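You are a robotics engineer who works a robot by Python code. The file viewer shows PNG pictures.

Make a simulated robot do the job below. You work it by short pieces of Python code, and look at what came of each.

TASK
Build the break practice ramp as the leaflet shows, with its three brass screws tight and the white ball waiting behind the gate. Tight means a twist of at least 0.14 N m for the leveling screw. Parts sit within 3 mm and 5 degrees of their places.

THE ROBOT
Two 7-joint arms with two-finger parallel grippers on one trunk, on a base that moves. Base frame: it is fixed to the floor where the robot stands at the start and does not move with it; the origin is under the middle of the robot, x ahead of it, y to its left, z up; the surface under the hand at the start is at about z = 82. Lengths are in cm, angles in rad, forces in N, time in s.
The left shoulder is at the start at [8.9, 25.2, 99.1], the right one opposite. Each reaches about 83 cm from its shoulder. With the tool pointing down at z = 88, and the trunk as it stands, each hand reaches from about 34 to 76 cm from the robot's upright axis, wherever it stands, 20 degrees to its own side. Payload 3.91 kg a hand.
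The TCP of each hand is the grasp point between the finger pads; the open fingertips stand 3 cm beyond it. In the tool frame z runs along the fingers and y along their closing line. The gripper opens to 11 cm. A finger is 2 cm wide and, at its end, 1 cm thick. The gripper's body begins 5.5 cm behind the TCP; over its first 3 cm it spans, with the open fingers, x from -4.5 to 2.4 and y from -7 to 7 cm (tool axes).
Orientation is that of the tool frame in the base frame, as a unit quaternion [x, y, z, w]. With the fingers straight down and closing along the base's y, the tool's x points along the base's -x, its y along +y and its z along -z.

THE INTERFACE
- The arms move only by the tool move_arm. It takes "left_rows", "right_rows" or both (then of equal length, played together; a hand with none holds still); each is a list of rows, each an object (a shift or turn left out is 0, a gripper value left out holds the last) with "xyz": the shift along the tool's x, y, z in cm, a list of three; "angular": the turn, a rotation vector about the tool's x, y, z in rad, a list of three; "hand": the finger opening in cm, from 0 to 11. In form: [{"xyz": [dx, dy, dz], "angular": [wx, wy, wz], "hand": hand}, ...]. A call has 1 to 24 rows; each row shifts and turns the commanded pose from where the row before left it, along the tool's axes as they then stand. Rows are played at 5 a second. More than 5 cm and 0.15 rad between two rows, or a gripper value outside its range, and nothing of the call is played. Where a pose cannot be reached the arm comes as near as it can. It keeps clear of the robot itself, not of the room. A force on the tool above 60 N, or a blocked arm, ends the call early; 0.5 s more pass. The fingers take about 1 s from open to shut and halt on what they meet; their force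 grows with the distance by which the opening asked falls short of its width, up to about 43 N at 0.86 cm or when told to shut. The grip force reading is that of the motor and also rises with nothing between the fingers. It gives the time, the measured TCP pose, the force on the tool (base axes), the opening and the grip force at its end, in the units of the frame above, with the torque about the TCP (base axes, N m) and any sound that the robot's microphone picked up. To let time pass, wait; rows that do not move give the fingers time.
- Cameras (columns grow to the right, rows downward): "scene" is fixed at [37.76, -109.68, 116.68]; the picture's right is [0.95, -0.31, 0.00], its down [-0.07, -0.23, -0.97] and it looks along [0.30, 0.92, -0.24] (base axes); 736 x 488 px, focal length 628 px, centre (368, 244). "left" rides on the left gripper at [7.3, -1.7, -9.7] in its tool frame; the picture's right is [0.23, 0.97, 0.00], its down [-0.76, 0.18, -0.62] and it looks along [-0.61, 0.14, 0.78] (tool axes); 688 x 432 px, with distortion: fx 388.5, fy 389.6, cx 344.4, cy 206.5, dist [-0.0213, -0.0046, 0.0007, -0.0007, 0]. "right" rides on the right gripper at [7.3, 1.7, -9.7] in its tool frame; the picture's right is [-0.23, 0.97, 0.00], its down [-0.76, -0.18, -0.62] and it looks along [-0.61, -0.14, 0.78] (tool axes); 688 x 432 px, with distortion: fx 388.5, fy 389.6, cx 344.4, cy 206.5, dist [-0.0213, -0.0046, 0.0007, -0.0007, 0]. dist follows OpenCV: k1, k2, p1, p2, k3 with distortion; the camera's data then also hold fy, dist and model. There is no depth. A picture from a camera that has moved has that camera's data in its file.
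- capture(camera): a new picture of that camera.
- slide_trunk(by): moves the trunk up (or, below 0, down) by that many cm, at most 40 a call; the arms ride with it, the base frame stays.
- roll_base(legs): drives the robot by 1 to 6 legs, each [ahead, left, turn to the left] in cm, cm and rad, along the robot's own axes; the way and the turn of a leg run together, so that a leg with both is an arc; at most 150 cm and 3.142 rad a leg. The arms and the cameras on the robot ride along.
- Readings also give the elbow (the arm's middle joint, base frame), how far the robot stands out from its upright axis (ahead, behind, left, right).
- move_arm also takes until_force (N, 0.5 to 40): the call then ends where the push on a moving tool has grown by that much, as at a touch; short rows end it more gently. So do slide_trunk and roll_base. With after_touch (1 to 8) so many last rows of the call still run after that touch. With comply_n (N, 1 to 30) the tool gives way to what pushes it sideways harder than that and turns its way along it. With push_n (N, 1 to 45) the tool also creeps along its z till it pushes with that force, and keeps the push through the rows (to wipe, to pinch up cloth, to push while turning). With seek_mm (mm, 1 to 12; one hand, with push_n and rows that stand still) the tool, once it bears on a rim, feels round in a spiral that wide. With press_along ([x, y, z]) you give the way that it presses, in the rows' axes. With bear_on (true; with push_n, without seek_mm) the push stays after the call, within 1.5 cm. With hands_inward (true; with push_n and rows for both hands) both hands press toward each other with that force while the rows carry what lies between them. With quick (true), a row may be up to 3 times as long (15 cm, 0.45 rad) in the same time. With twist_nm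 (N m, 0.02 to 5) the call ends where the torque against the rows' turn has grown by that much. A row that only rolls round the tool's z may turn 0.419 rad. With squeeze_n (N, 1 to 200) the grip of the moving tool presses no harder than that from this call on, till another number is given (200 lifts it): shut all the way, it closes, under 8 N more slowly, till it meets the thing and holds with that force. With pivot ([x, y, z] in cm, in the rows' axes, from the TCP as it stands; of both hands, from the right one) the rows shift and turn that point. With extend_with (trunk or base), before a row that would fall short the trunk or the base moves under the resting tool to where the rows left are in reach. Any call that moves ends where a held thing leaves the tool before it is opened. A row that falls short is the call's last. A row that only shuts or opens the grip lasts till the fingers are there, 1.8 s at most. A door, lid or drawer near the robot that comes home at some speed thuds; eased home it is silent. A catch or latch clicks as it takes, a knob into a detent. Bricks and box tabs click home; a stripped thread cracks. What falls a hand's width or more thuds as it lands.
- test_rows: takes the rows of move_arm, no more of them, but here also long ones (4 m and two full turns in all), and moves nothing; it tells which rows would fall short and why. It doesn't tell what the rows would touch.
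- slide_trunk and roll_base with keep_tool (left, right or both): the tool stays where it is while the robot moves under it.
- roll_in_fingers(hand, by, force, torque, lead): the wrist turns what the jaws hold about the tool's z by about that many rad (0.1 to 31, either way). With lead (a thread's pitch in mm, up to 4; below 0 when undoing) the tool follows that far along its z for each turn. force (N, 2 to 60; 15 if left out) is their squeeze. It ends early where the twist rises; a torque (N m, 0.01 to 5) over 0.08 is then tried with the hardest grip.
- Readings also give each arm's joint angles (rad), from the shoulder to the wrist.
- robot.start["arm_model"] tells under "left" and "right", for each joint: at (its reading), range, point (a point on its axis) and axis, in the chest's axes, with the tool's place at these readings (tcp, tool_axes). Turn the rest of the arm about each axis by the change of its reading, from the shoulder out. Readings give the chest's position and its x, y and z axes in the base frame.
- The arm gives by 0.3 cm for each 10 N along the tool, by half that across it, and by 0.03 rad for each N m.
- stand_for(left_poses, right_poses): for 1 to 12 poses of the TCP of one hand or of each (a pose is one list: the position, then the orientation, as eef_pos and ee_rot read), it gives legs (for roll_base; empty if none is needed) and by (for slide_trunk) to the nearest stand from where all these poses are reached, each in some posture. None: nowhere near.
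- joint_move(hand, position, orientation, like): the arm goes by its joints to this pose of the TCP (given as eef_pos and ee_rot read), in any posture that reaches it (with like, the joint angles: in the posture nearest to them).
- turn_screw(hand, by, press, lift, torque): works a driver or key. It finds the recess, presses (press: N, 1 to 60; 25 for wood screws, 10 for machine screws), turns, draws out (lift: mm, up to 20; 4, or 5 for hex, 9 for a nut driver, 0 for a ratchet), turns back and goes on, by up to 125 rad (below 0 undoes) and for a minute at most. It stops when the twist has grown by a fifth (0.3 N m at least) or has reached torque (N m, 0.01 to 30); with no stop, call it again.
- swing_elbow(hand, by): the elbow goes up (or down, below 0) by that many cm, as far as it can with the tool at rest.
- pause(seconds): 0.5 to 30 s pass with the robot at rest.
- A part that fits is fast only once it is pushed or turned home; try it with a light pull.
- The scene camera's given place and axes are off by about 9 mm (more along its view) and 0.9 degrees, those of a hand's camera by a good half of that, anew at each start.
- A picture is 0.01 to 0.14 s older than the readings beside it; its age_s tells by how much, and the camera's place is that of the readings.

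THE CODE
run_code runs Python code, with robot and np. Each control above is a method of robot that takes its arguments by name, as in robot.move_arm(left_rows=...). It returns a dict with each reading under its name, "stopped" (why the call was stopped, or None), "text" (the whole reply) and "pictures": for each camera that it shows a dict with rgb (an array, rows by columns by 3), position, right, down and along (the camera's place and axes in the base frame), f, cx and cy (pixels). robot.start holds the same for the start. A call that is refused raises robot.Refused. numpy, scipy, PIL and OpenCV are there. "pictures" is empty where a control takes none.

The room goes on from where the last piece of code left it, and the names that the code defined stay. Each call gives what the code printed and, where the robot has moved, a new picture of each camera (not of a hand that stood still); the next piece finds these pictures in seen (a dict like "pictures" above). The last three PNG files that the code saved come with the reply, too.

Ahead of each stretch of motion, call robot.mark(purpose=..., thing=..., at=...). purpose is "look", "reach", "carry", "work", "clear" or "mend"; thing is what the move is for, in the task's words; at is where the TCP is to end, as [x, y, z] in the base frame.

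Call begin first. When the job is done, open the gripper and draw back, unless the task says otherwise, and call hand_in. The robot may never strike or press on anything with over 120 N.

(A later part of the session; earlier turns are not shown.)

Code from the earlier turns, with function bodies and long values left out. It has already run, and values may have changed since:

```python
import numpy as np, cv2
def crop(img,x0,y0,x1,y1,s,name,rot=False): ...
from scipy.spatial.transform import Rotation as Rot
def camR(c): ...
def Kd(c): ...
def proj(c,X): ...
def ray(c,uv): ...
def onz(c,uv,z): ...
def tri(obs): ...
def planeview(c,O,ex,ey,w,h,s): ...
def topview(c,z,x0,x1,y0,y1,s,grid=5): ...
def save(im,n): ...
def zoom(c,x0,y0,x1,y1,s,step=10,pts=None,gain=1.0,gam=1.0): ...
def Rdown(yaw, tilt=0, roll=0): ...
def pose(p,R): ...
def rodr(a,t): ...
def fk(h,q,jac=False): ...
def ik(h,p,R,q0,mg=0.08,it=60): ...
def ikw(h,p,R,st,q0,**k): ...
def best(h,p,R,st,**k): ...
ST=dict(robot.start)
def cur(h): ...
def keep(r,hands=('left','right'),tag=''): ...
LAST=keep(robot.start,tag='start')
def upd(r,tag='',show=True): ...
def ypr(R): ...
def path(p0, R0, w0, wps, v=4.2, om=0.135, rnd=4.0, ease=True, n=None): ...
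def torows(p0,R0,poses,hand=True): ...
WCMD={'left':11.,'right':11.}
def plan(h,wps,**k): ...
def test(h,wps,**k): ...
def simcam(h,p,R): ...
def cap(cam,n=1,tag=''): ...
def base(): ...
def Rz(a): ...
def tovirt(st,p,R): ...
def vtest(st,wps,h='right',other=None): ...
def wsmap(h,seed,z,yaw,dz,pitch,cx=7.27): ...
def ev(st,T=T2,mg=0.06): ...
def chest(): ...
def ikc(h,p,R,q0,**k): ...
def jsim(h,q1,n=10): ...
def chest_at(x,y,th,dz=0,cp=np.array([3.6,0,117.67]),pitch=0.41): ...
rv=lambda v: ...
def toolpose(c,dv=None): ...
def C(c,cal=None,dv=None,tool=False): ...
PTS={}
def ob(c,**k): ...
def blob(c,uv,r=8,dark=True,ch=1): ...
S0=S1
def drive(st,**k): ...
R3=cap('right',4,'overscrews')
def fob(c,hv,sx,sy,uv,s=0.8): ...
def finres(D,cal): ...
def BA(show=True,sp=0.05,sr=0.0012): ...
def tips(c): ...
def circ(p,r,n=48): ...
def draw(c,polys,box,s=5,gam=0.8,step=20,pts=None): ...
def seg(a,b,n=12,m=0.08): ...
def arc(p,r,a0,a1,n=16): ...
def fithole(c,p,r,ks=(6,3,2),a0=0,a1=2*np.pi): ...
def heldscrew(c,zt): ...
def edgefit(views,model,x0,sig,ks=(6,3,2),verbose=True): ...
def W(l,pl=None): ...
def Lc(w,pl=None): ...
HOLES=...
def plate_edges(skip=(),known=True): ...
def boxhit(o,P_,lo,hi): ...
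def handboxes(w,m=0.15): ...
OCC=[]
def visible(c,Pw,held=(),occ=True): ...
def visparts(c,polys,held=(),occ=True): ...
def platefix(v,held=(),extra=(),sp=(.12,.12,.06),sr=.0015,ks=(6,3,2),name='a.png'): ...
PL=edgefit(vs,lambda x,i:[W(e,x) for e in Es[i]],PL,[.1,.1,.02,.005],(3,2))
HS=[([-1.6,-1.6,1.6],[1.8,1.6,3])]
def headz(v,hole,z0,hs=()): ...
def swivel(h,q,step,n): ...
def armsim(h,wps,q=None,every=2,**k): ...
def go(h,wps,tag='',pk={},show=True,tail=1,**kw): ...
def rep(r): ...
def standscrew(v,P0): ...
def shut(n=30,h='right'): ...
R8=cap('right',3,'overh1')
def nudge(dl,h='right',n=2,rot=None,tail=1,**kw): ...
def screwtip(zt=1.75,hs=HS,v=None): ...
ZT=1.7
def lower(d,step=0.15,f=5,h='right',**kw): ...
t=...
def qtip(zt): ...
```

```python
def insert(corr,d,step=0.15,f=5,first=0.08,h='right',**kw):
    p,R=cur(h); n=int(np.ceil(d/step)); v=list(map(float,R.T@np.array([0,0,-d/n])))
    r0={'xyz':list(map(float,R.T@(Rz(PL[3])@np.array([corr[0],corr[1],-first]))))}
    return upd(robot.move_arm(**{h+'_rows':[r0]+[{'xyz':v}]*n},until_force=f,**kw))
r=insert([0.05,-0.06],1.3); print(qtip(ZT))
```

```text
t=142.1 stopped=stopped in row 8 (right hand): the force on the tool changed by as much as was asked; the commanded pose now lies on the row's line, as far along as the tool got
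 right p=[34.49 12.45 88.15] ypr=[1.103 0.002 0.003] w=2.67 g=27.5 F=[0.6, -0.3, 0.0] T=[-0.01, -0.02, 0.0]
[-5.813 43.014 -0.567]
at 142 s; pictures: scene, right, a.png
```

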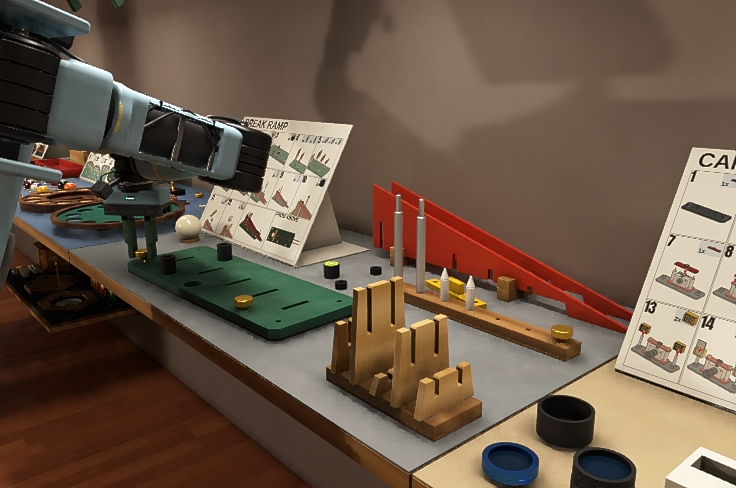

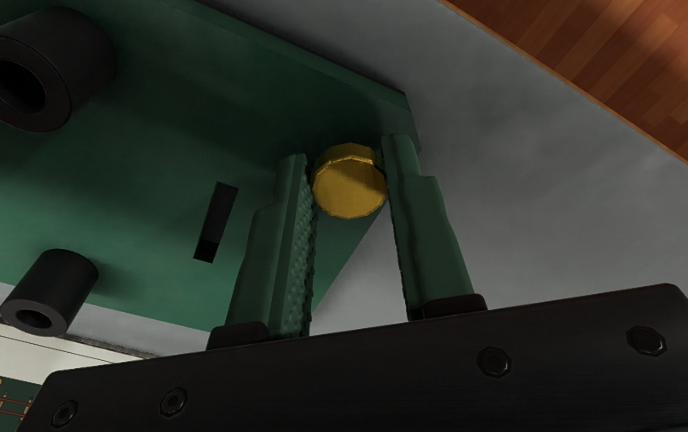

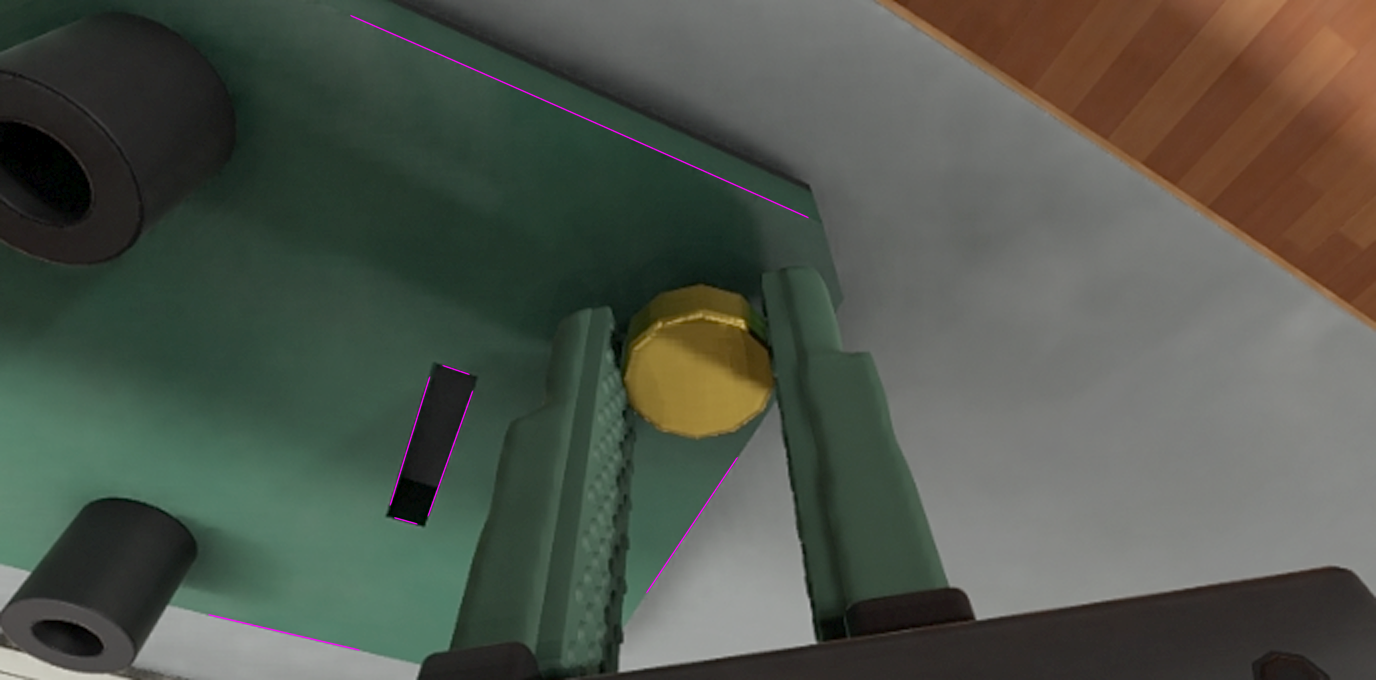

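```python
robot.mark(purpose='work',thing='brass screw',at=[34.55,12.6,87.6])
r=upd(robot.move_arm(right_rows=[{'hand':3.3},{'xyz':[-0.11,0,0.0]},{'xyz':[0,0,0]}]),show=False);WCMD['right']=3.3
r=upd(robot.roll_in_fingers(hand='right',by=31,force=15,torque=0.19,lead=1.0));WCMD['right']=4.2
print(ST['right_joint angles'],ST['right_elbow'])
OCC.append(([-7.3,41.5,0],[-4.3,44.5,1.8]));SKIP=['pocket','s2','h1','h3']
z1=headz(cap('right',2),HOLES['h1'],85.8)
```

```text
t=210.8 stopped=None
 right p=[34.5  12.58 87.54] ypr=[-0.655  0.003 -0.014] w=4.18 g=0.1 F=[0.4, -0.3, -0.1] T=[-0.01, 0.01, -0.01]
  > right_mean force: [0.03, 0.04, 0.13]
  > fingers rolled: 20.595
  > strokes: 8
[1.243, -0.086, -1.084, 1.604, 0.773, -2.012, 2.573] [42.31, -15.02, 95.6]
edgefit [ 0.111  0.093 -0.112 -0.     0.    -0.001] sd [0.014 0.012 0.022 0.001 0.001 0.001] med px 0.09 out 0.02 n 47
edgefit [34.612 12.647 85.873] sd [0.009 0.009 0.016] med px 0.34 out 0.00 n 32
head top 1.8733581404204358 tool->hole [-0.014 -0.004  1.555]
at 211 s; pictures: scene, right, a.png
```

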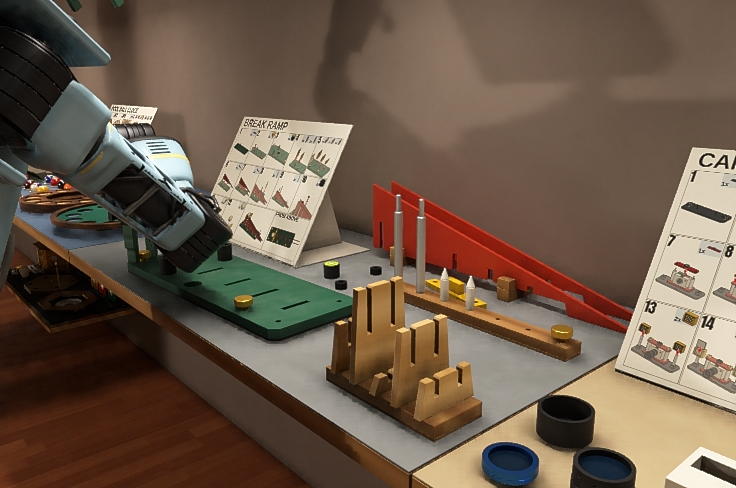

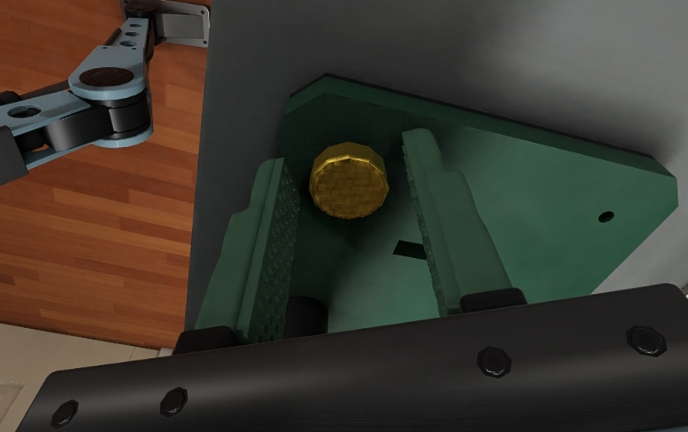

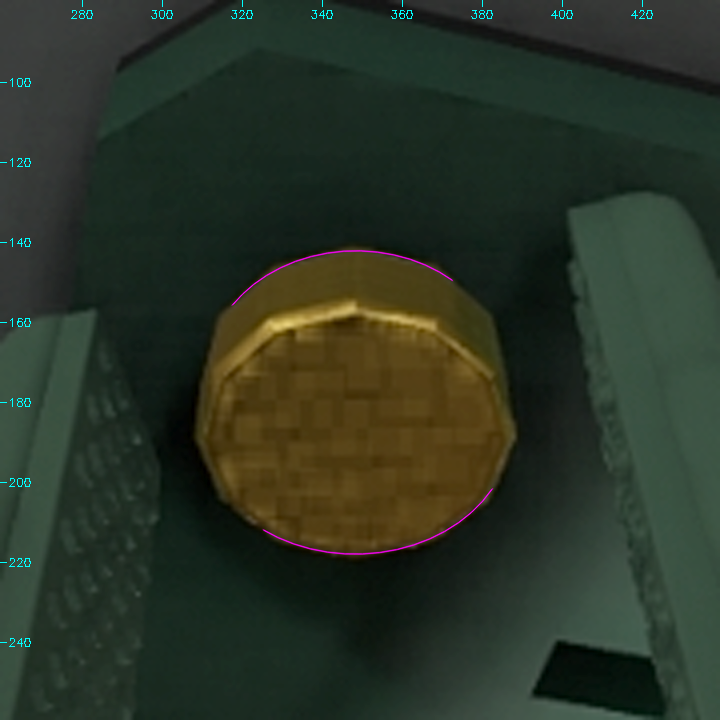

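```python
print([l for l in r['text'].split('\n') if not l.startswith(('left_','right_'))])
r=upd(robot.swing_elbow(hand='right',by=15));print(ST['right_joint angles'],ST['right_elbow'])
v=cap('right',2);z1=headz(v,HOLES['h1'],85.87)
```

```text
['time: 210.8', 'trunk travel left (down, up): [-42.9, 8.6]', 'robot x, y, heading: [5.76, -16.21, 0.603]', 'stands out: [50.5, 28.0, 54.9, 31.2]', 'chest position: [8.86, -14.16, 117.56]', 'chest axes: [[0.7548, 0.5195, -0.4005], [-0.567, 0.8237, 0.0], [0.3299, 0.2271, 0.9163]]', 'fingers rolled: 20.595', 'strokes: 8']
t=212.5 stopped=None
 right p=[34.5  12.57 87.55] ypr=[-0.655  0.003 -0.014] w=4.18 g=0.1 F=[0.5, 0.7, 0.4] T=[0.02, 0.01, 0.01]
[1.819, 0.021, -1.698, 1.607, 1.412, -1.452, 2.864] [50.63, -13.47, 110.69]
edgefit [ 0.106  0.105 -0.089 -0.     0.    -0.001] sd [0.013 0.013 0.021 0.001 0.001 0.001] med px 0.12 out 0.04 n 46
edgefit [34.611 12.645 85.875] sd [0.008 0.009 0.016] med px 0.26 out 0.00 n 32
head top 1.875137969280999 tool->hole [-0.019 -0.003  1.586]
at 213 s; pictures: scene, a.png
```

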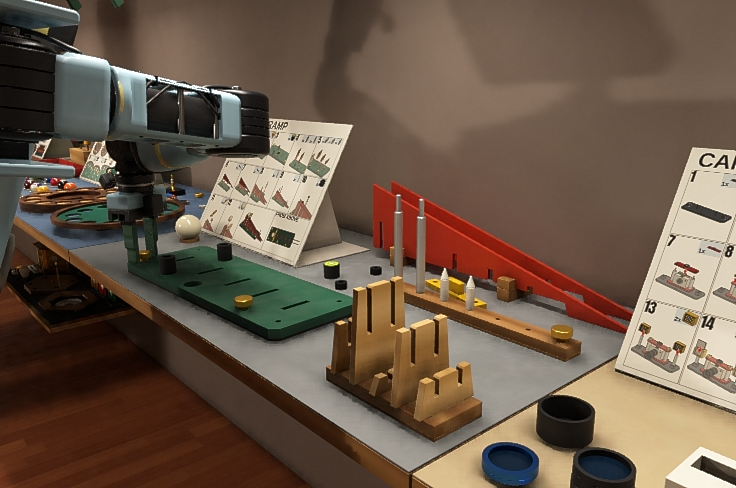

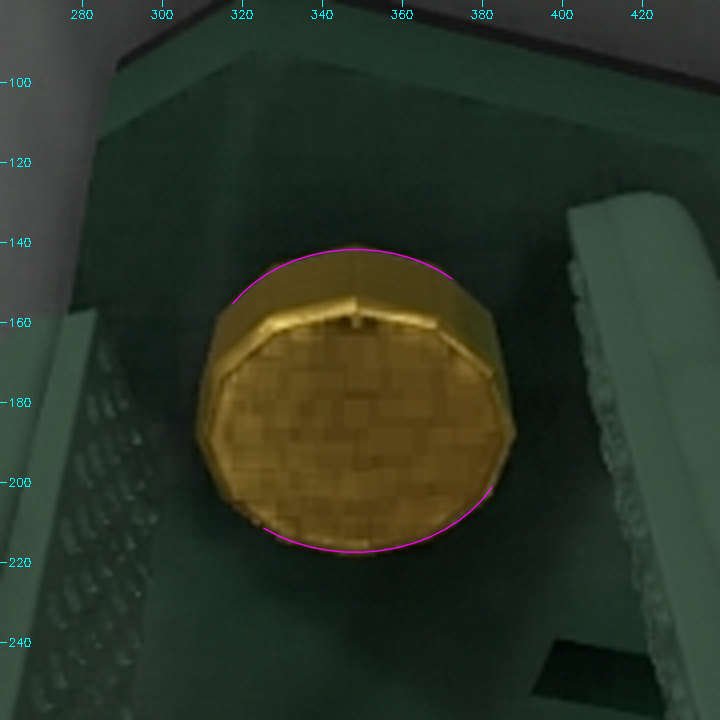

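```python
r=upd(robot.roll_in_fingers(hand='right',by=10,force=15,torque=0.19,lead=1.0))
print(ST['right_joint angles'],ST['right_elbow'])
z1=headz(cap('right',2),HOLES['h1'],85.8)
```

```text
t=244.8 stopped=the twist at the wrist rose to the torque asked for
 right p=[34.63 12.47 87.53] ypr=[ 2.136 -0.006  0.006] w=4.22 g=0.0 F=[-0.5, 0.1, -0.3] T=[0.01, 0.02, 0.0]
  > right_mean force: [-0.03, 0.1, 0.11]
  > fingers rolled: 4.363
  > strokes: 4
  > stopped: the twist at the wrist rose to the torque asked for
[1.682, 0.031, -1.555, 1.613, 1.276, -1.593, 0.045] [49.71, -14.31, 106.85]
edgefit [-0.006  0.179 -0.122 -0.     0.001 -0.   ] sd [0.009 0.013 0.018 0.001 0.001 0.001] med px 0.16 out 0.00 n 56
edgefit [34.608 12.648 85.747] sd [0.008 0.009 0.017] med px 0.51 out 0.06 n 32
head top 1.7465119930913602 tool->hole [-0.01   0.005  1.662]
at 245 s; pictures: scene, right, a.png
```

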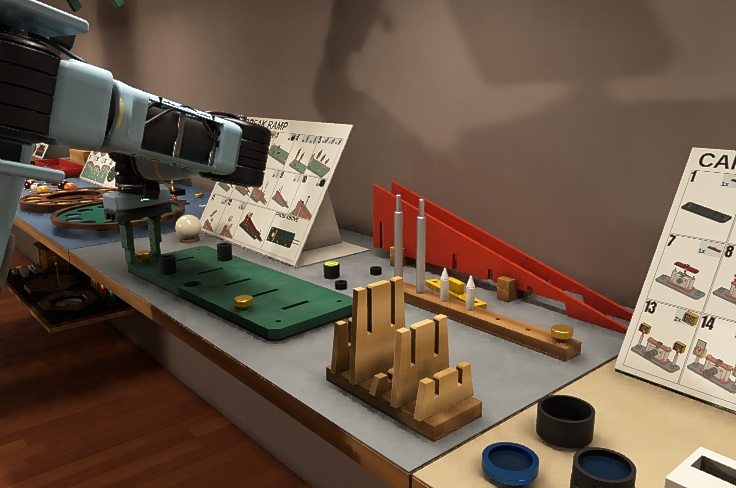

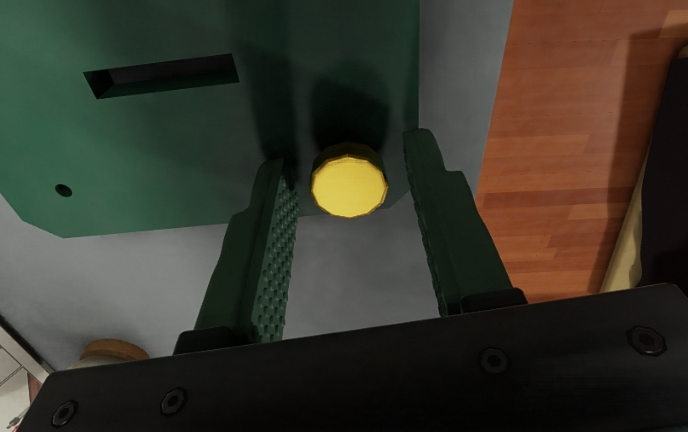

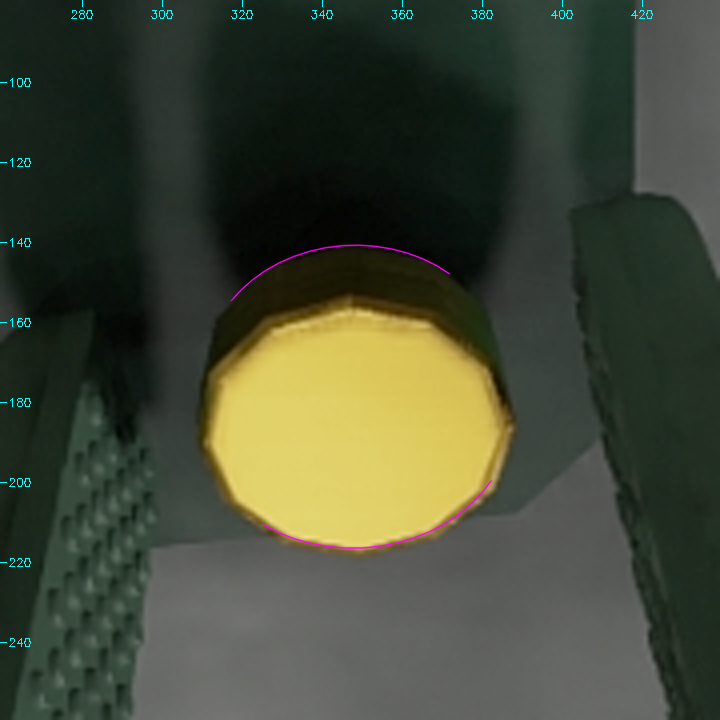

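```python
a=onz(C(R3),(216.5,181.5),82.3);print('corner',a,onz(C(S0),(615,370),82.3))
v=ray(C(S0),(692,148));e=np.array([0.372,-0.928,0]);top=C(S0)['position']+v*((a-C(S0)['position'])@e)/(v@e);print('top',top)
n=np.cross(e,top-a);n/=np.linalg.norm(n);n*=-np.sign(n[0]);print(n)
Cc=PTS['scrC']
for yaw in(0.122,0.646):
    pts=np.array([[x,y,z] for x in(-4.5,2.4) for y in(-7,7) for z in(-5.5,-8.5)])@Rdown(yaw).T+[Cc[0],Cc[1],87.3]
    print(yaw,((pts-a)@n).round(1),((pts-a)@e).round(1))
p,R=cur('right');Y2=np.radians(7.2)
wp=[(p+[0,0,4.5],None,None),([50,-10,96],Rdown(1.3),None),([68,-32,96.5],Rdown(0.55),None),([Cc[0]-3,Cc[1]+1,93],Rdown(Y2),None),([Cc[0],Cc[1],89.3],None,3.9)]
test('right',wp,v=4.4,rnd=3);armsim('right',wp,every=3)
```

```text
corner [ 89.93  -52.016  82.3  ] [ 89.738 -52.497  82.3  ]
top [103.836 -46.442 108.341]
[-0.805 -0.323  0.499]
0.122 [ 3.4  4.9  0.2  1.7  9.1 10.6  6.   7.5] [  0.5   0.5 -13.  -13.   -1.2  -1.2 -14.8 -14.8]
0.646 [ 0.2  1.7  3.4  4.9  6.   7.5  9.2 10.7] [ -1.8  -1.8 -15.3 -15.3   0.    0.  -13.5 -13.5]
22 rows: every row is in reach
[34.6 12.5 89.2] elbow [ 50.1 -14.1 107.7] [ 1.71  0.04 -1.53  1.63  1.3  -1.62  0.05] 0.0
[39.6  5.2 93.3] elbow [ 54.7 -21.5 109.1] [ 1.74  0.3  -1.44  1.9   1.37 -1.7   0.32] 0.0
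[46.7 -5.1 95.1] elbow [ 57.4 -33.7 110.1] [ 1.72  0.67 -1.36  2.13  1.42 -1.72  0.55] 0.0
[ 54.2 -15.1  96.1] elbow [ 55.5 -45.8 112. ] [ 1.69  1.05 -1.28  2.18  1.47 -1.68  0.59] 0.0
[ 62.2 -24.9  96.3] elbow [ 51.4 -53.8 114.1] [ 1.66  1.32 -1.25  2.04  1.51 -1.62  0.52] 0.0
[ 70.6 -34.   95.9] elbow [ 49.3 -56.4 115.1] [ 1.65  1.43 -1.24  1.74  1.52 -1.57  0.43] 0.0
[ 80.4 -41.7  93.8] elbow [ 51.8 -53.1 113.8] [ 1.66  1.3  -1.25  1.19  1.49 -1.54  0.26] 0.0
[ 86.8 -45.3  89.3] elbow [ 56.2 -43.8 111.9] [ 1.71  0.98 -1.26  0.44  1.43 -1.47 -0.08] 0.0
at 245 s; pictures: scene
```

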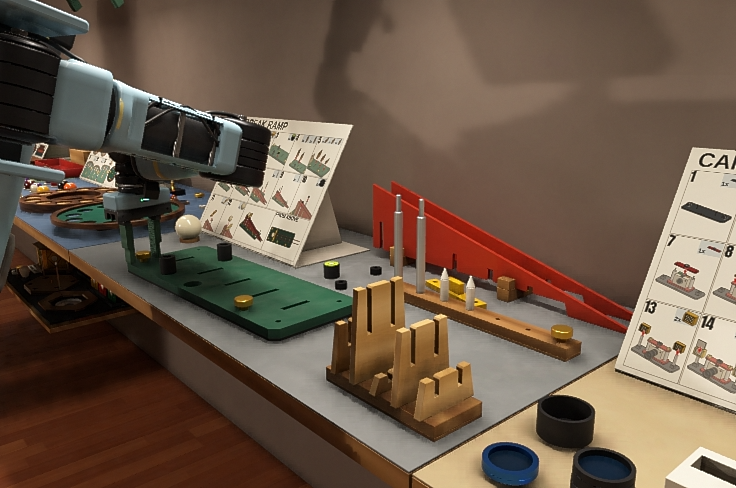

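```python
robot.mark(purpose='reach',thing='brass screw',at=[Cc[0],Cc[1],87.3])
r=go('right',wp,pk=dict(v=4.4,rnd=3),tail=2)
v=cap('right',2);xc=standscrew(v,Cc);print(xc-cur('right')[0][:2])
test('right',[([xc[0],xc[1],87.3],Rdown(Y2),None)])
```

```text
t=249.9 stopped=None
 right p=[ 86.64 -45.71  88.84] ypr=[ 0.122 -0.002  0.002] w=3.89 g=0.0 F=[0.9, 0.1, 0.5] T=[0.01, 0.03, 0.02]
  > right_mean force: [0.47, -0.25, 0.31]
  q [1.681, 0.983, -1.215, 0.443, 1.407, -1.466, -0.08] elbow [56.15, -44.03, 111.58]
edgefit [ 86.86 -45.34] sd [0.007 0.013] med px 0.19 out 0.00 n 32
[0.22 0.37]
2 rows: every row is in reach
at 250 s; pictures: scene, right, a.png
```

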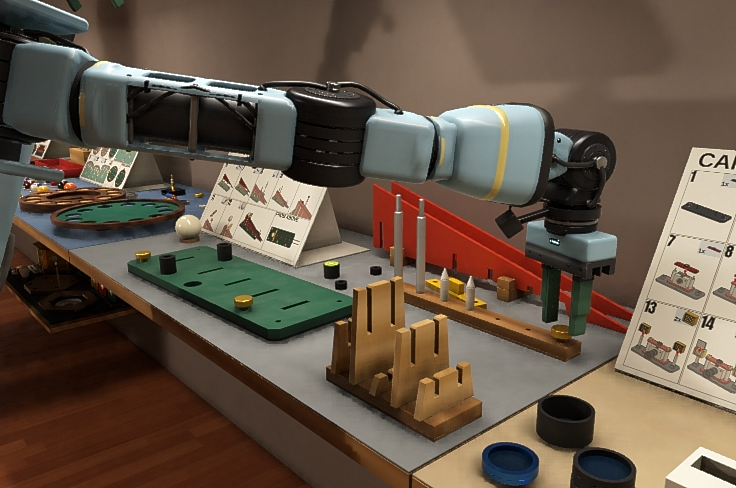

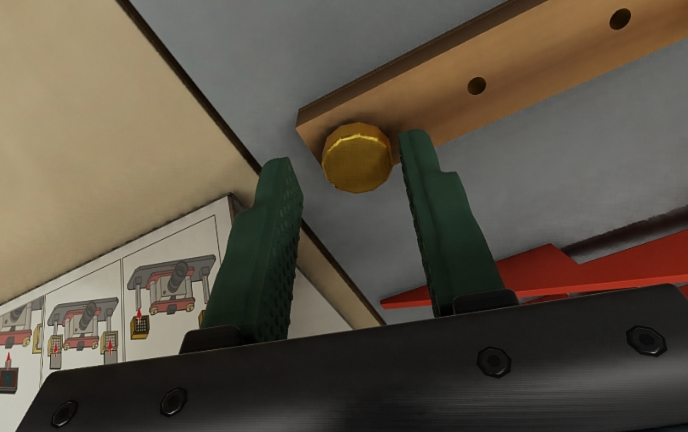

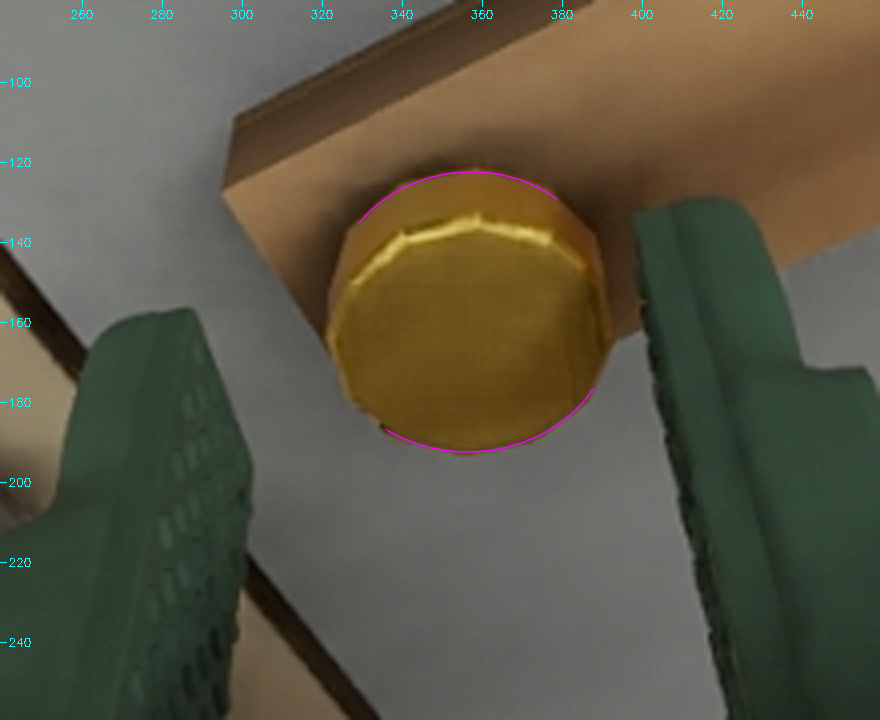

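```python
r=go('right',[([xc[0],xc[1],88.4],Rdown(Y2),None),([xc[0],xc[1],87.3],Rdown(Y2),None)],pk=dict(v=0.8,rnd=.5))
z_a=cur('right')[0][2]; shut(30)
p,R=cur('right');ZT=(p[2]+z_a)/2-85.5;print('zt',ZT)
assert 2.5<ST['right_gripper_width']<2.85
H=W([*HOLES['h2'][:2],0])
wp=[(p+[0,0,2.0],None,None),(p+[-.5,0,5.5],None,None),([68,-32,96],Rdown(0.5),None),([53,-10,96],Rdown(1.1),None),([H[0]+1,H[1]-3,93.5],Rdown(1.5),None),([H[0],H[1],90.6],Rdown(1.5),None)]
test('right',wp,v=4.4,rnd=3)
robot.mark(purpose='carry',thing='brass screw',at=[H[0],H[1],88.0])
r=go('right',wp,pk=dict(v=4.4,rnd=3),tail=2)
SKIP=['pocket','s2','h1','h3'];R9=cap('right',2)
t=screwtip(ZT,v=R9);hp,hr=fithole(C(R9),H,.318);print(Lc(hp))
```

```text
t=250.9 stopped=None
 right p=[ 86.68 -45.21  87.45] ypr=[ 0.122 -0.002  0.002] w=3.89 g=0.1 F=[-1.3, -0.5, 0.6] T=[0.01, 0.02, -0.01]
  q [1.662, 0.953, -1.208, 0.401, 1.408, -1.44, -0.094] elbow [56.09, -43.02, 110.83]
t=252.1 stopped=None
 right p=[ 86.61 -45.26  87.41] ypr=[ 0.122 -0.002  0.002] w=2.69 g=25.7 F=[-0.2, 0.0, 0.0] T=[0.03, 0.0, 0.0]
  > right_mean force: [-0.04, -0.13, -0.13]
zt 1.9300000000000068
21 rows: every row is in reach
t=257.0 stopped=None
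 right p=[45.   17.54 90.27] ypr=[ 1.503  0.    -0.008] w=2.69 g=26.4 F=[0.0, -0.1, -0.3] T=[0.01, 0.03, 0.02]
  > right_mean force: [0.33, 0.35, -1.16]
  q [1.74, -0.002, -1.452, 1.234, 1.295, -1.604, 0.316] elbow [49.61, -13.01, 109.05]
edgefit [ 0.049 -0.022 -0.037 -0.    -0.     0.001] sd [0.024 0.034 0.048 0.001 0.001 0.001] med px 0.14 out 0.00 n 18
edgefit [-0.152 -0.027  1.345] sd [0.007 0.011 0.006] med px 0.32 out 0.00 n 32
tip local [ 5.857 43.078  1.503]
edgefit [45.111 17.559  0.321] sd [0.008 0.009 0.006] med px 0.04 out 0.00 n 32
[ 5.796 42.988  0.   ]
at 257 s; pictures: scene, right, a.png
```

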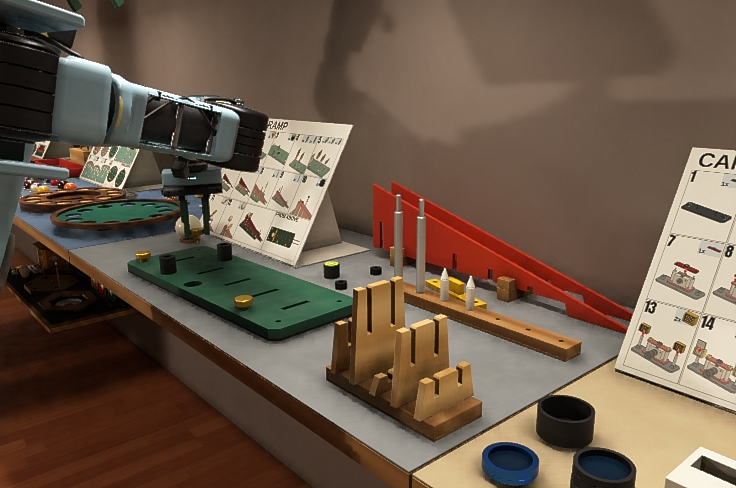

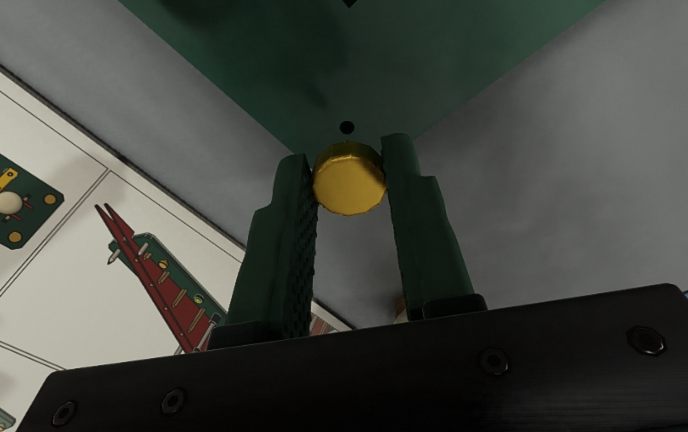

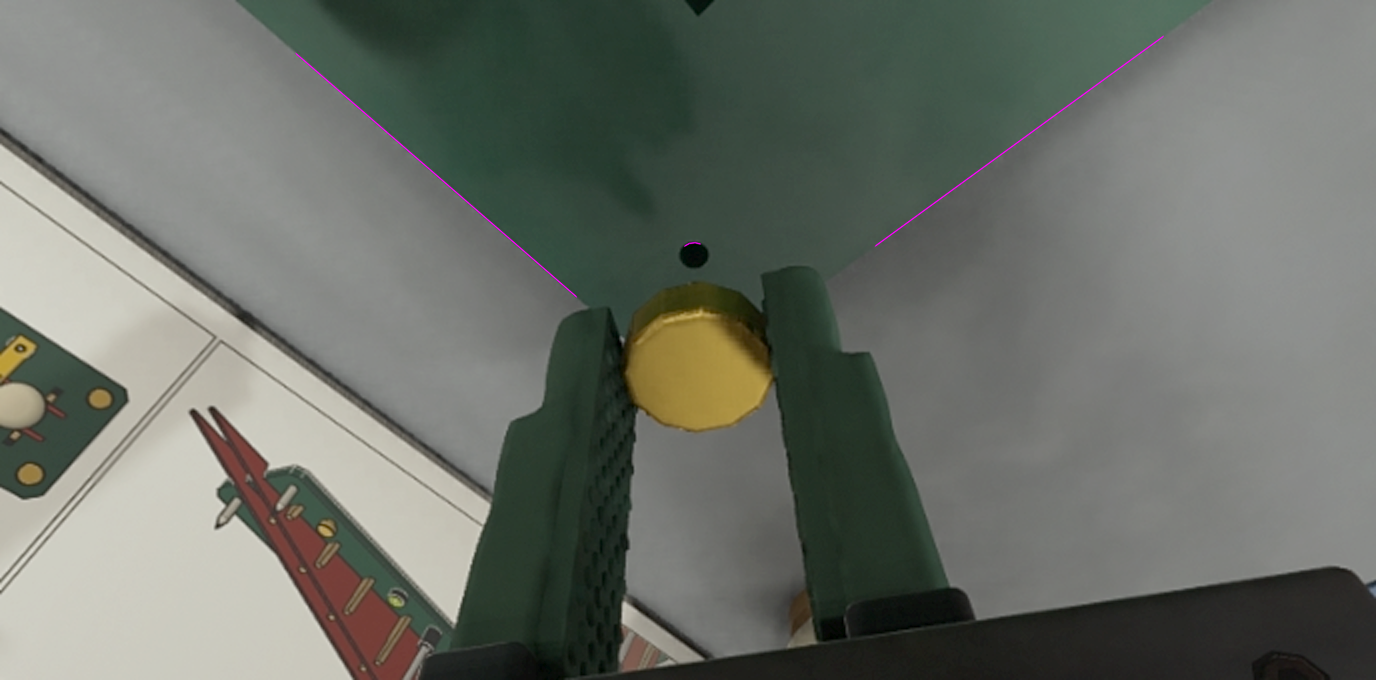

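```python
ZT=1.85;t=screwtip(ZT,v=R9)
r=nudge([5.8-t[0],43-t[1],0.25-t[2]],n=3,tail=2); t=qtip(ZT);print(t)
if np.hypot(t[0]-5.8,t[1]-43)<0.15:
    r=insert([5.8-t[0],43-t[1]],1.3); print(qtip(ZT))
```

```text
edgefit [ 0.049 -0.022 -0.037 -0.    -0.     0.001] sd [0.024 0.034 0.048 0.001 0.001 0.001] med px 0.14 out 0.00 n 18
edgefit [-0.096 -0.016  1.336] sd [0.007 0.011 0.006] med px 0.36 out 0.00 n 32
tip local [ 5.82  43.035  1.583]
t=258.0 stopped=None
 right p=[45.15 17.5  89.03] ypr=[ 1.503 -0.001 -0.007] w=2.69 g=26.0 F=[0.0, -0.6, 0.8] T=[0.0, 0.0, 0.01]
  > right_mean force: [-0.1, 0.68, -0.56]
[ 5.946 43.077  0.394]
at 258 s; pictures: scene, right, a.png
```

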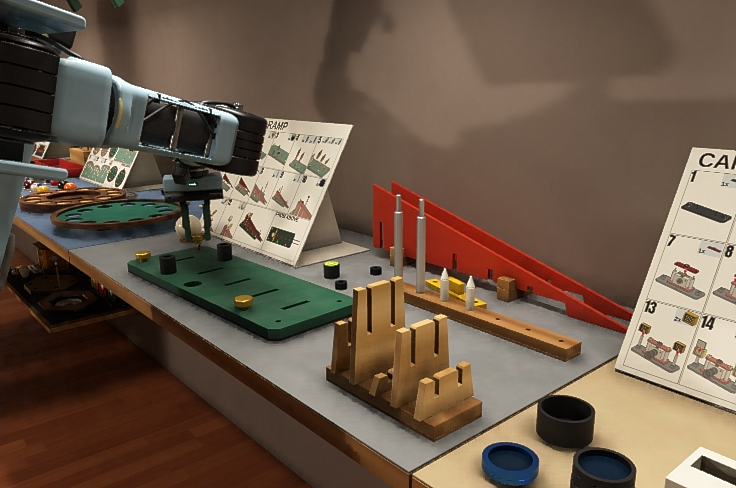

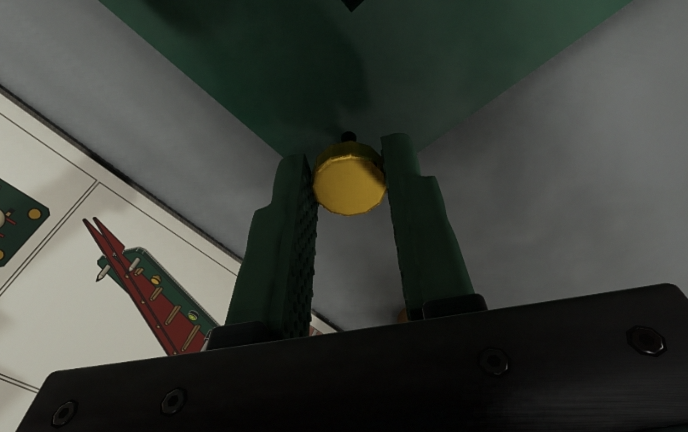

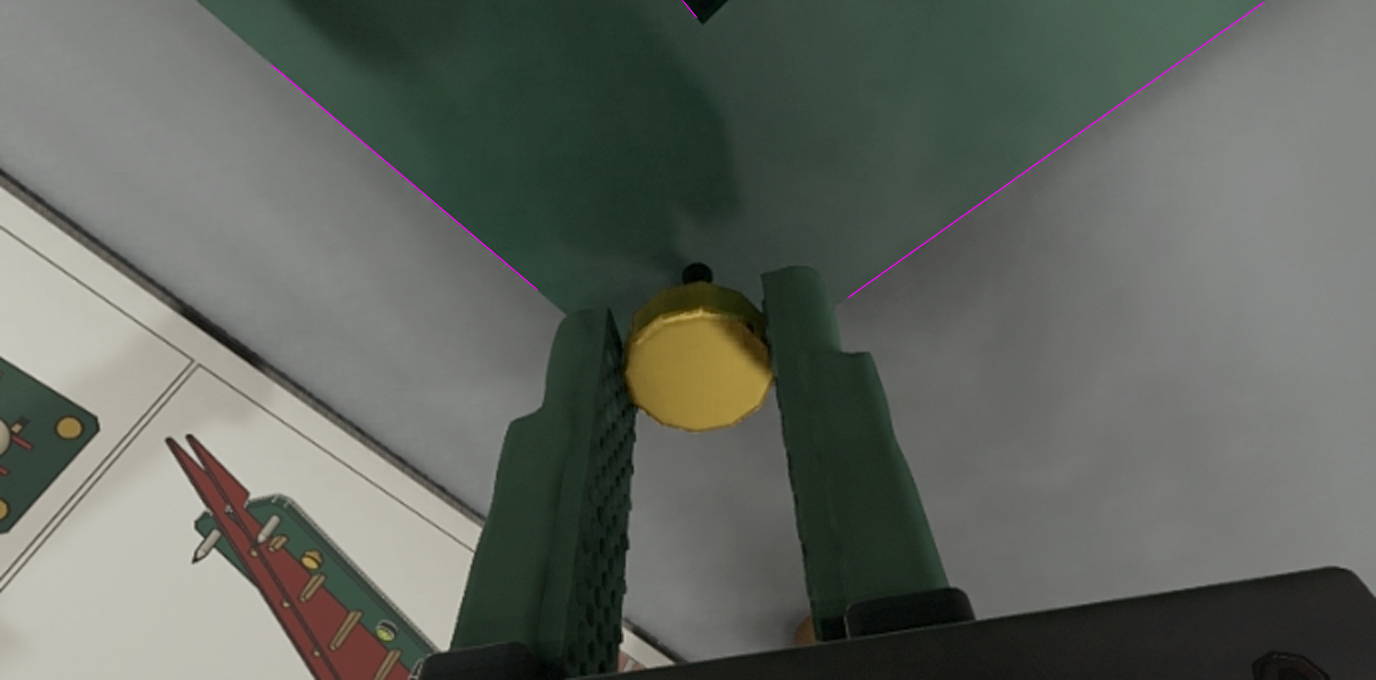

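```python
S8=cap('scene',8);u=proj(C(S8),H);print(u,blob(S0,(198,249),3))
v=LAST['right'];tp,tR=toolpose(v);sx,im=heldscrew(v,2.0)
ax=[tp+tR@[sx[0],sx[1],z] for z in(2.0,4.8)]
save(np.hstack([zoom(S8,u[0]-14,u[1]-20,u[0]+14,u[1]+8,22,5,gam=.7),draw(C(S8),[circ(H,.3),ax],(u[0]-14,u[1]-20,u[0]+14,u[1]+8),22,step=5,gam=.7)]),'a.png')
save(np.hstack([zoom(R8,295,120,405,230,6,gam=.7),zoom(v,295,120,405,230,6,gam=.7)]),'b.png');print(Lc(ax[1]))
```

```text
[198.894 249.803] [198.088 249.016]
edgefit [-0.198 -0.023  1.348] sd [0.007 0.011 0.006] med px 0.30 out 0.00 n 32
[ 6.015 43.157  0.244]
at 258 s; pictures: a.png, b.png
```

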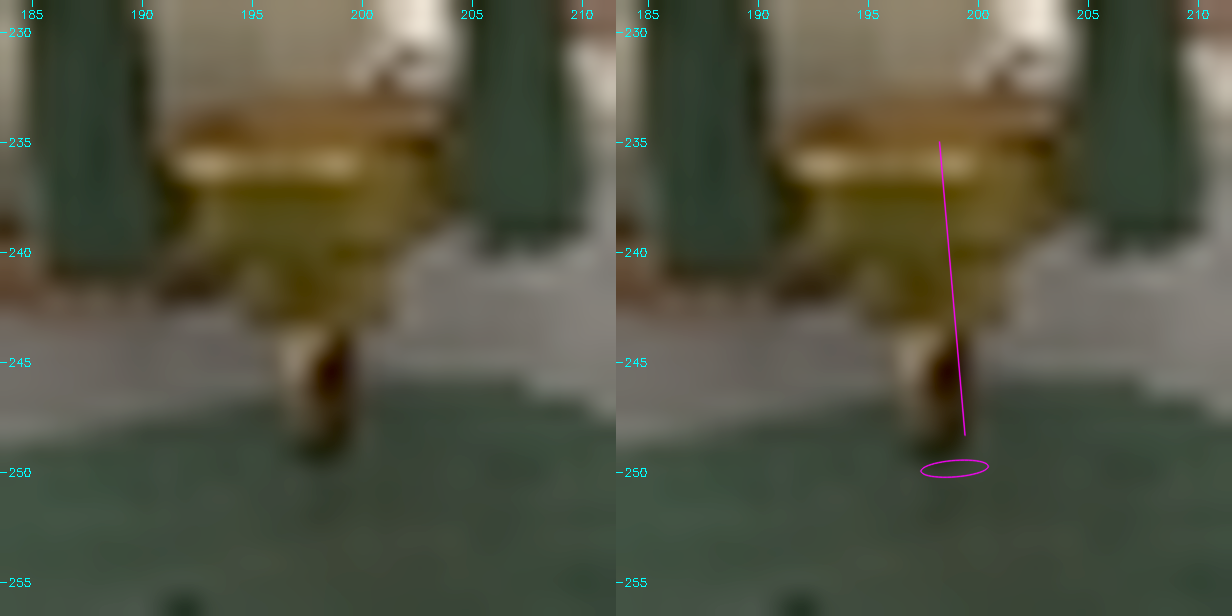

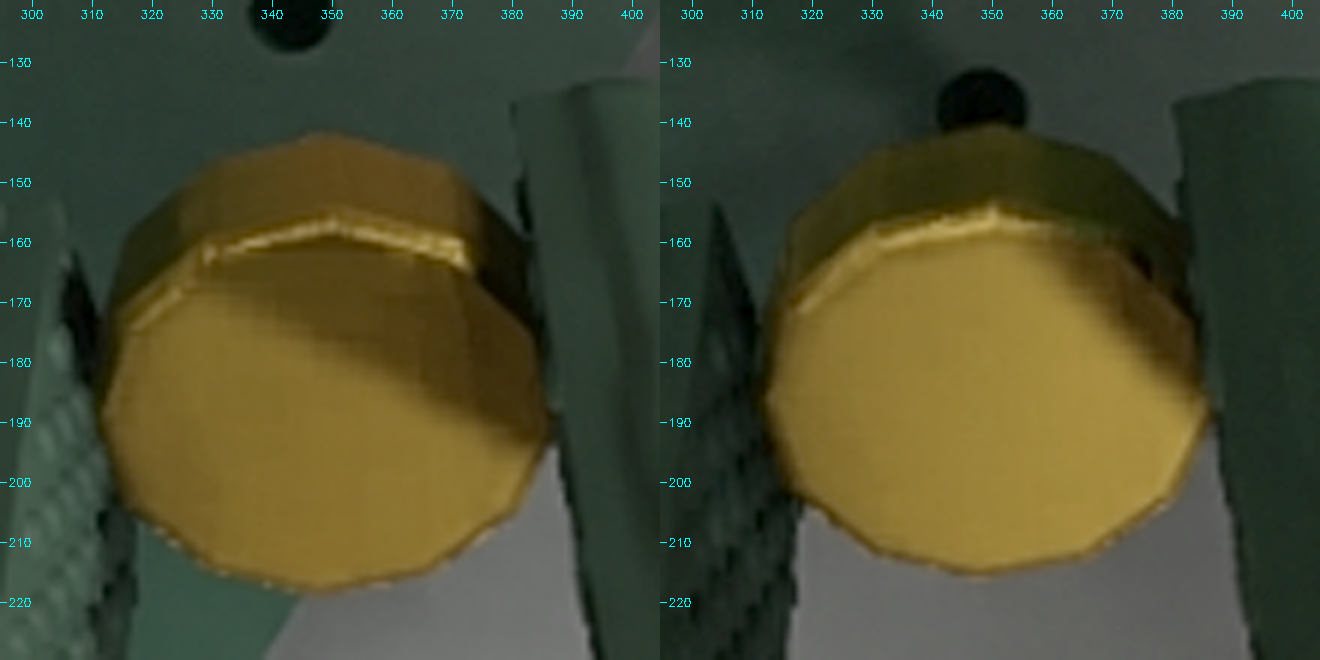

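```python
ZT=1.88
r=insert([-0.15,-0.09],1.3,first=0.05); print(qtip(ZT))
```

```text
t=259.7 stopped=stopped in row 6 (right hand): the force on the tool changed by as much as was asked; the commanded pose now lies on the row's line, as far along as the tool got
 right p=[44.92 17.27 88.75] ypr=[ 1.503 -0.001 -0.007] w=2.69 g=25.9 F=[0.4, -0.8, -1.4] T=[-0.04, 0.01, 0.01]
[ 5.78  42.994  0.131]
at 260 s; pictures: scene, a.png
```

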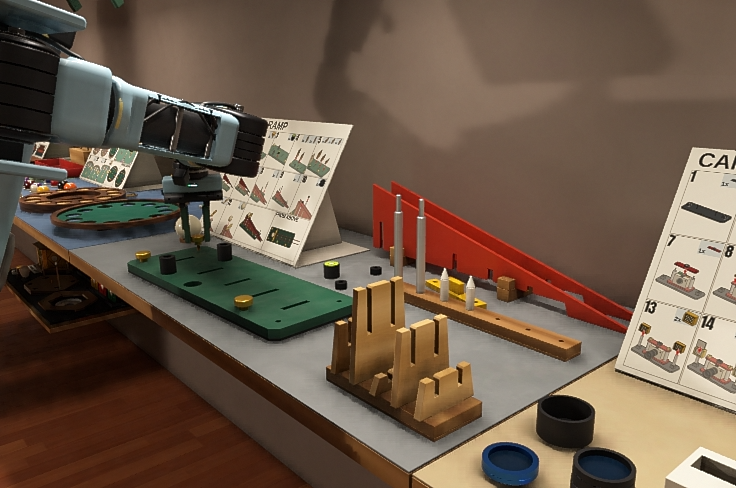

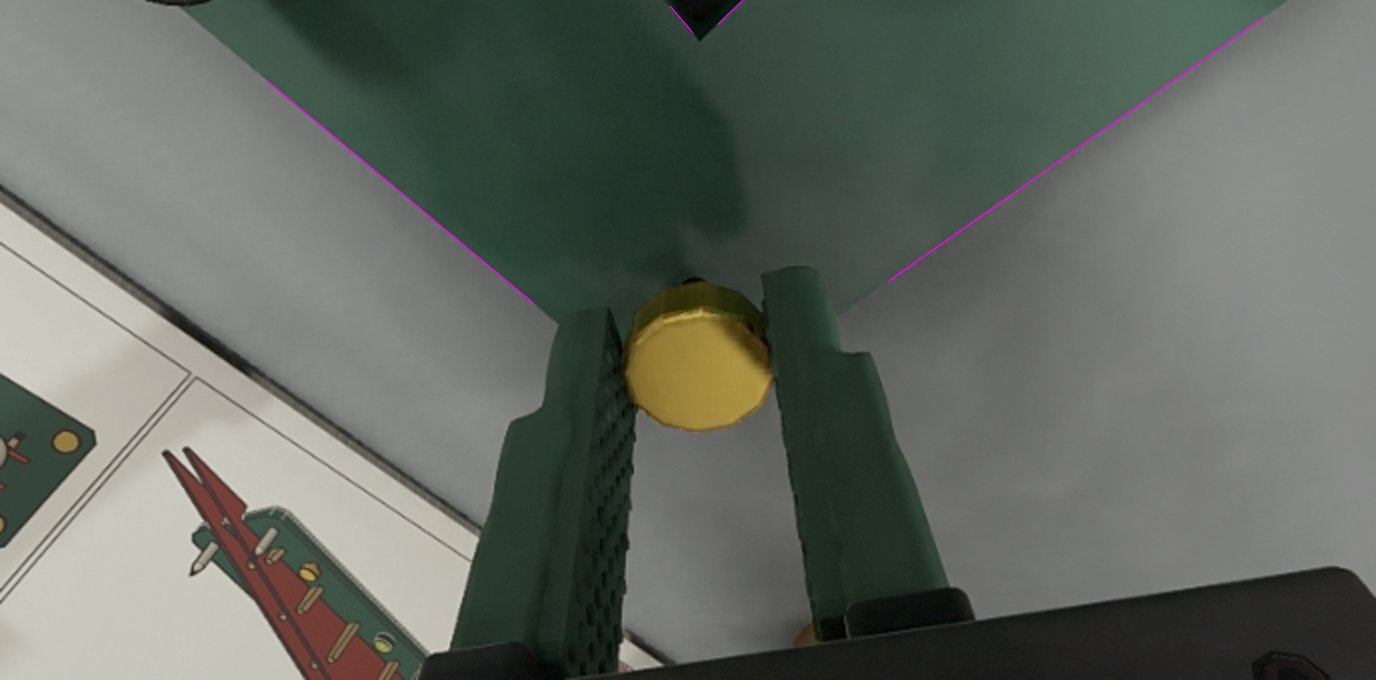

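```python
r=upd(robot.move_arm(right_rows=[{'xyz':[0,0,0]}]*2,push_n=6,seek_mm=2.5)); print(qtip(ZT))
```

```text
t=265.8 stopped=stopped in row 2 (right hand): it sank and bears again, or is held from two sides; the commanded pose is now the measured one
 right p=[45.04 17.2  88.17] ypr=[ 1.5    0.012 -0.008] w=2.69 g=25.6 F=[-0.7, 0.2, 0.2] T=[0.04, 0.02, 0.02]
  > right_mean force: [0.16, -1.58, 4.05]
  > the right tool went since the first touch: [-0.01, -0.04, -0.01]
[ 5.776 42.948 -0.52 ]
at 266 s; pictures: scene, right, a.png
```

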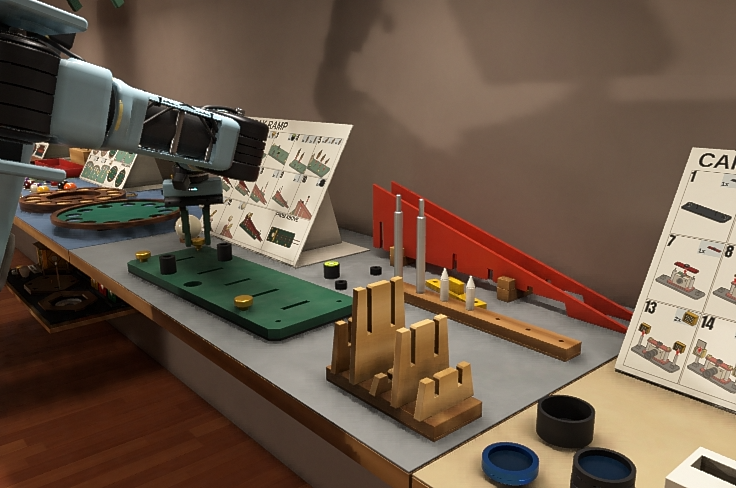

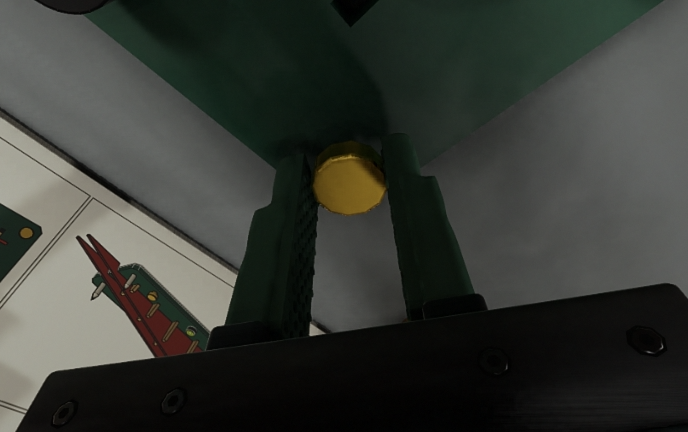

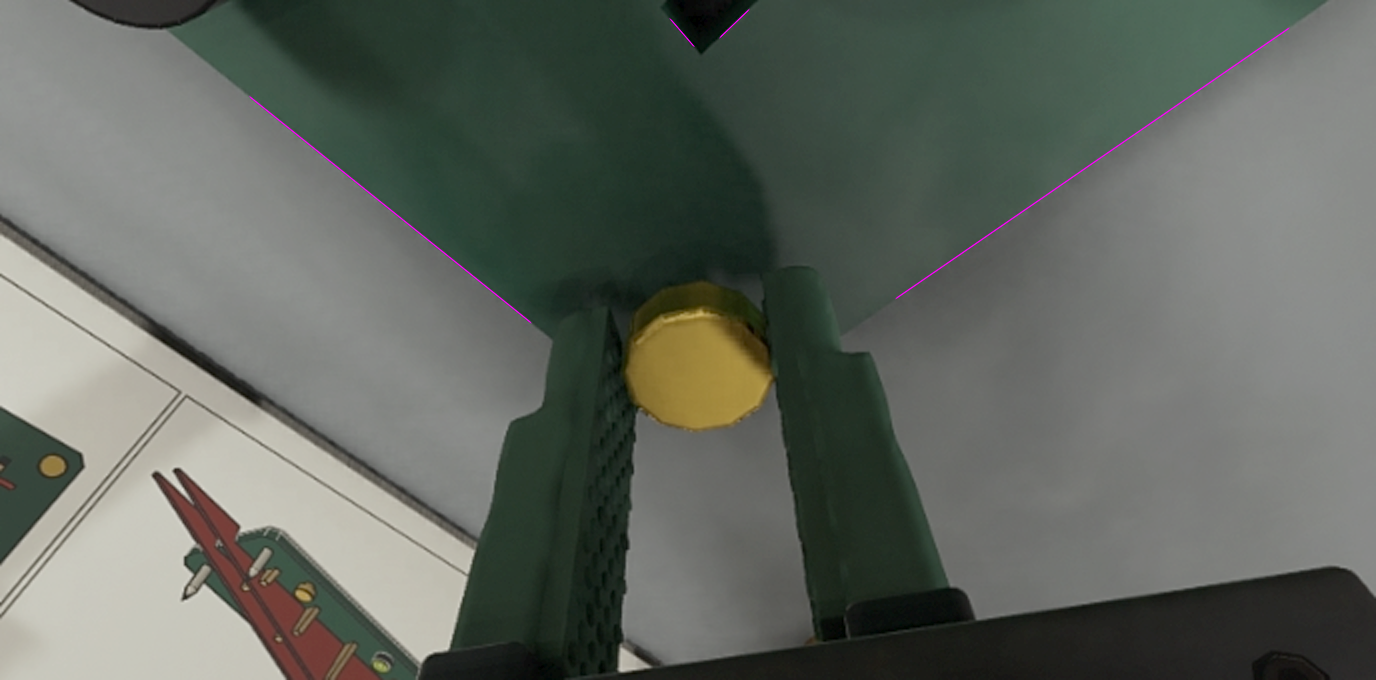

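```python
robot.mark(purpose='work',thing='brass screw',at=[45.1,17.5,87.6])
p,R=cur('right');a=Rot.from_matrix(R.T@Rdown(1.5)).as_rotvec()
r=upd(robot.move_arm(right_rows=[{'hand':3.3},{'xyz':[-0.13,0,0.1],'angular':list(map(float,a))},{'xyz':[0,0,0]}]),show=False);WCMD['right']=3.3
SKIP=['pocket','s2','h1','h3','h2'];OCC.append(([4.3,41.5,0],[7.3,44.5,1.8]))
z1=headz(cap('right',2),HOLES['h2'],86.2)
```

```text
edgefit [ 0.045  0.021  0.113 -0.    -0.     0.   ] sd [0.015 0.022 0.028 0.001 0.001 0.001] med px 0.18 out 0.00 n 18
edgefit [45.112 17.578 86.129] sd [0.008 0.009 0.017] med px 0.48 out 0.03 n 32
head top 2.1293688430940563 tool->hole [-0.109  0.067  1.954]
at 267 s; pictures: scene, right, a.png
```

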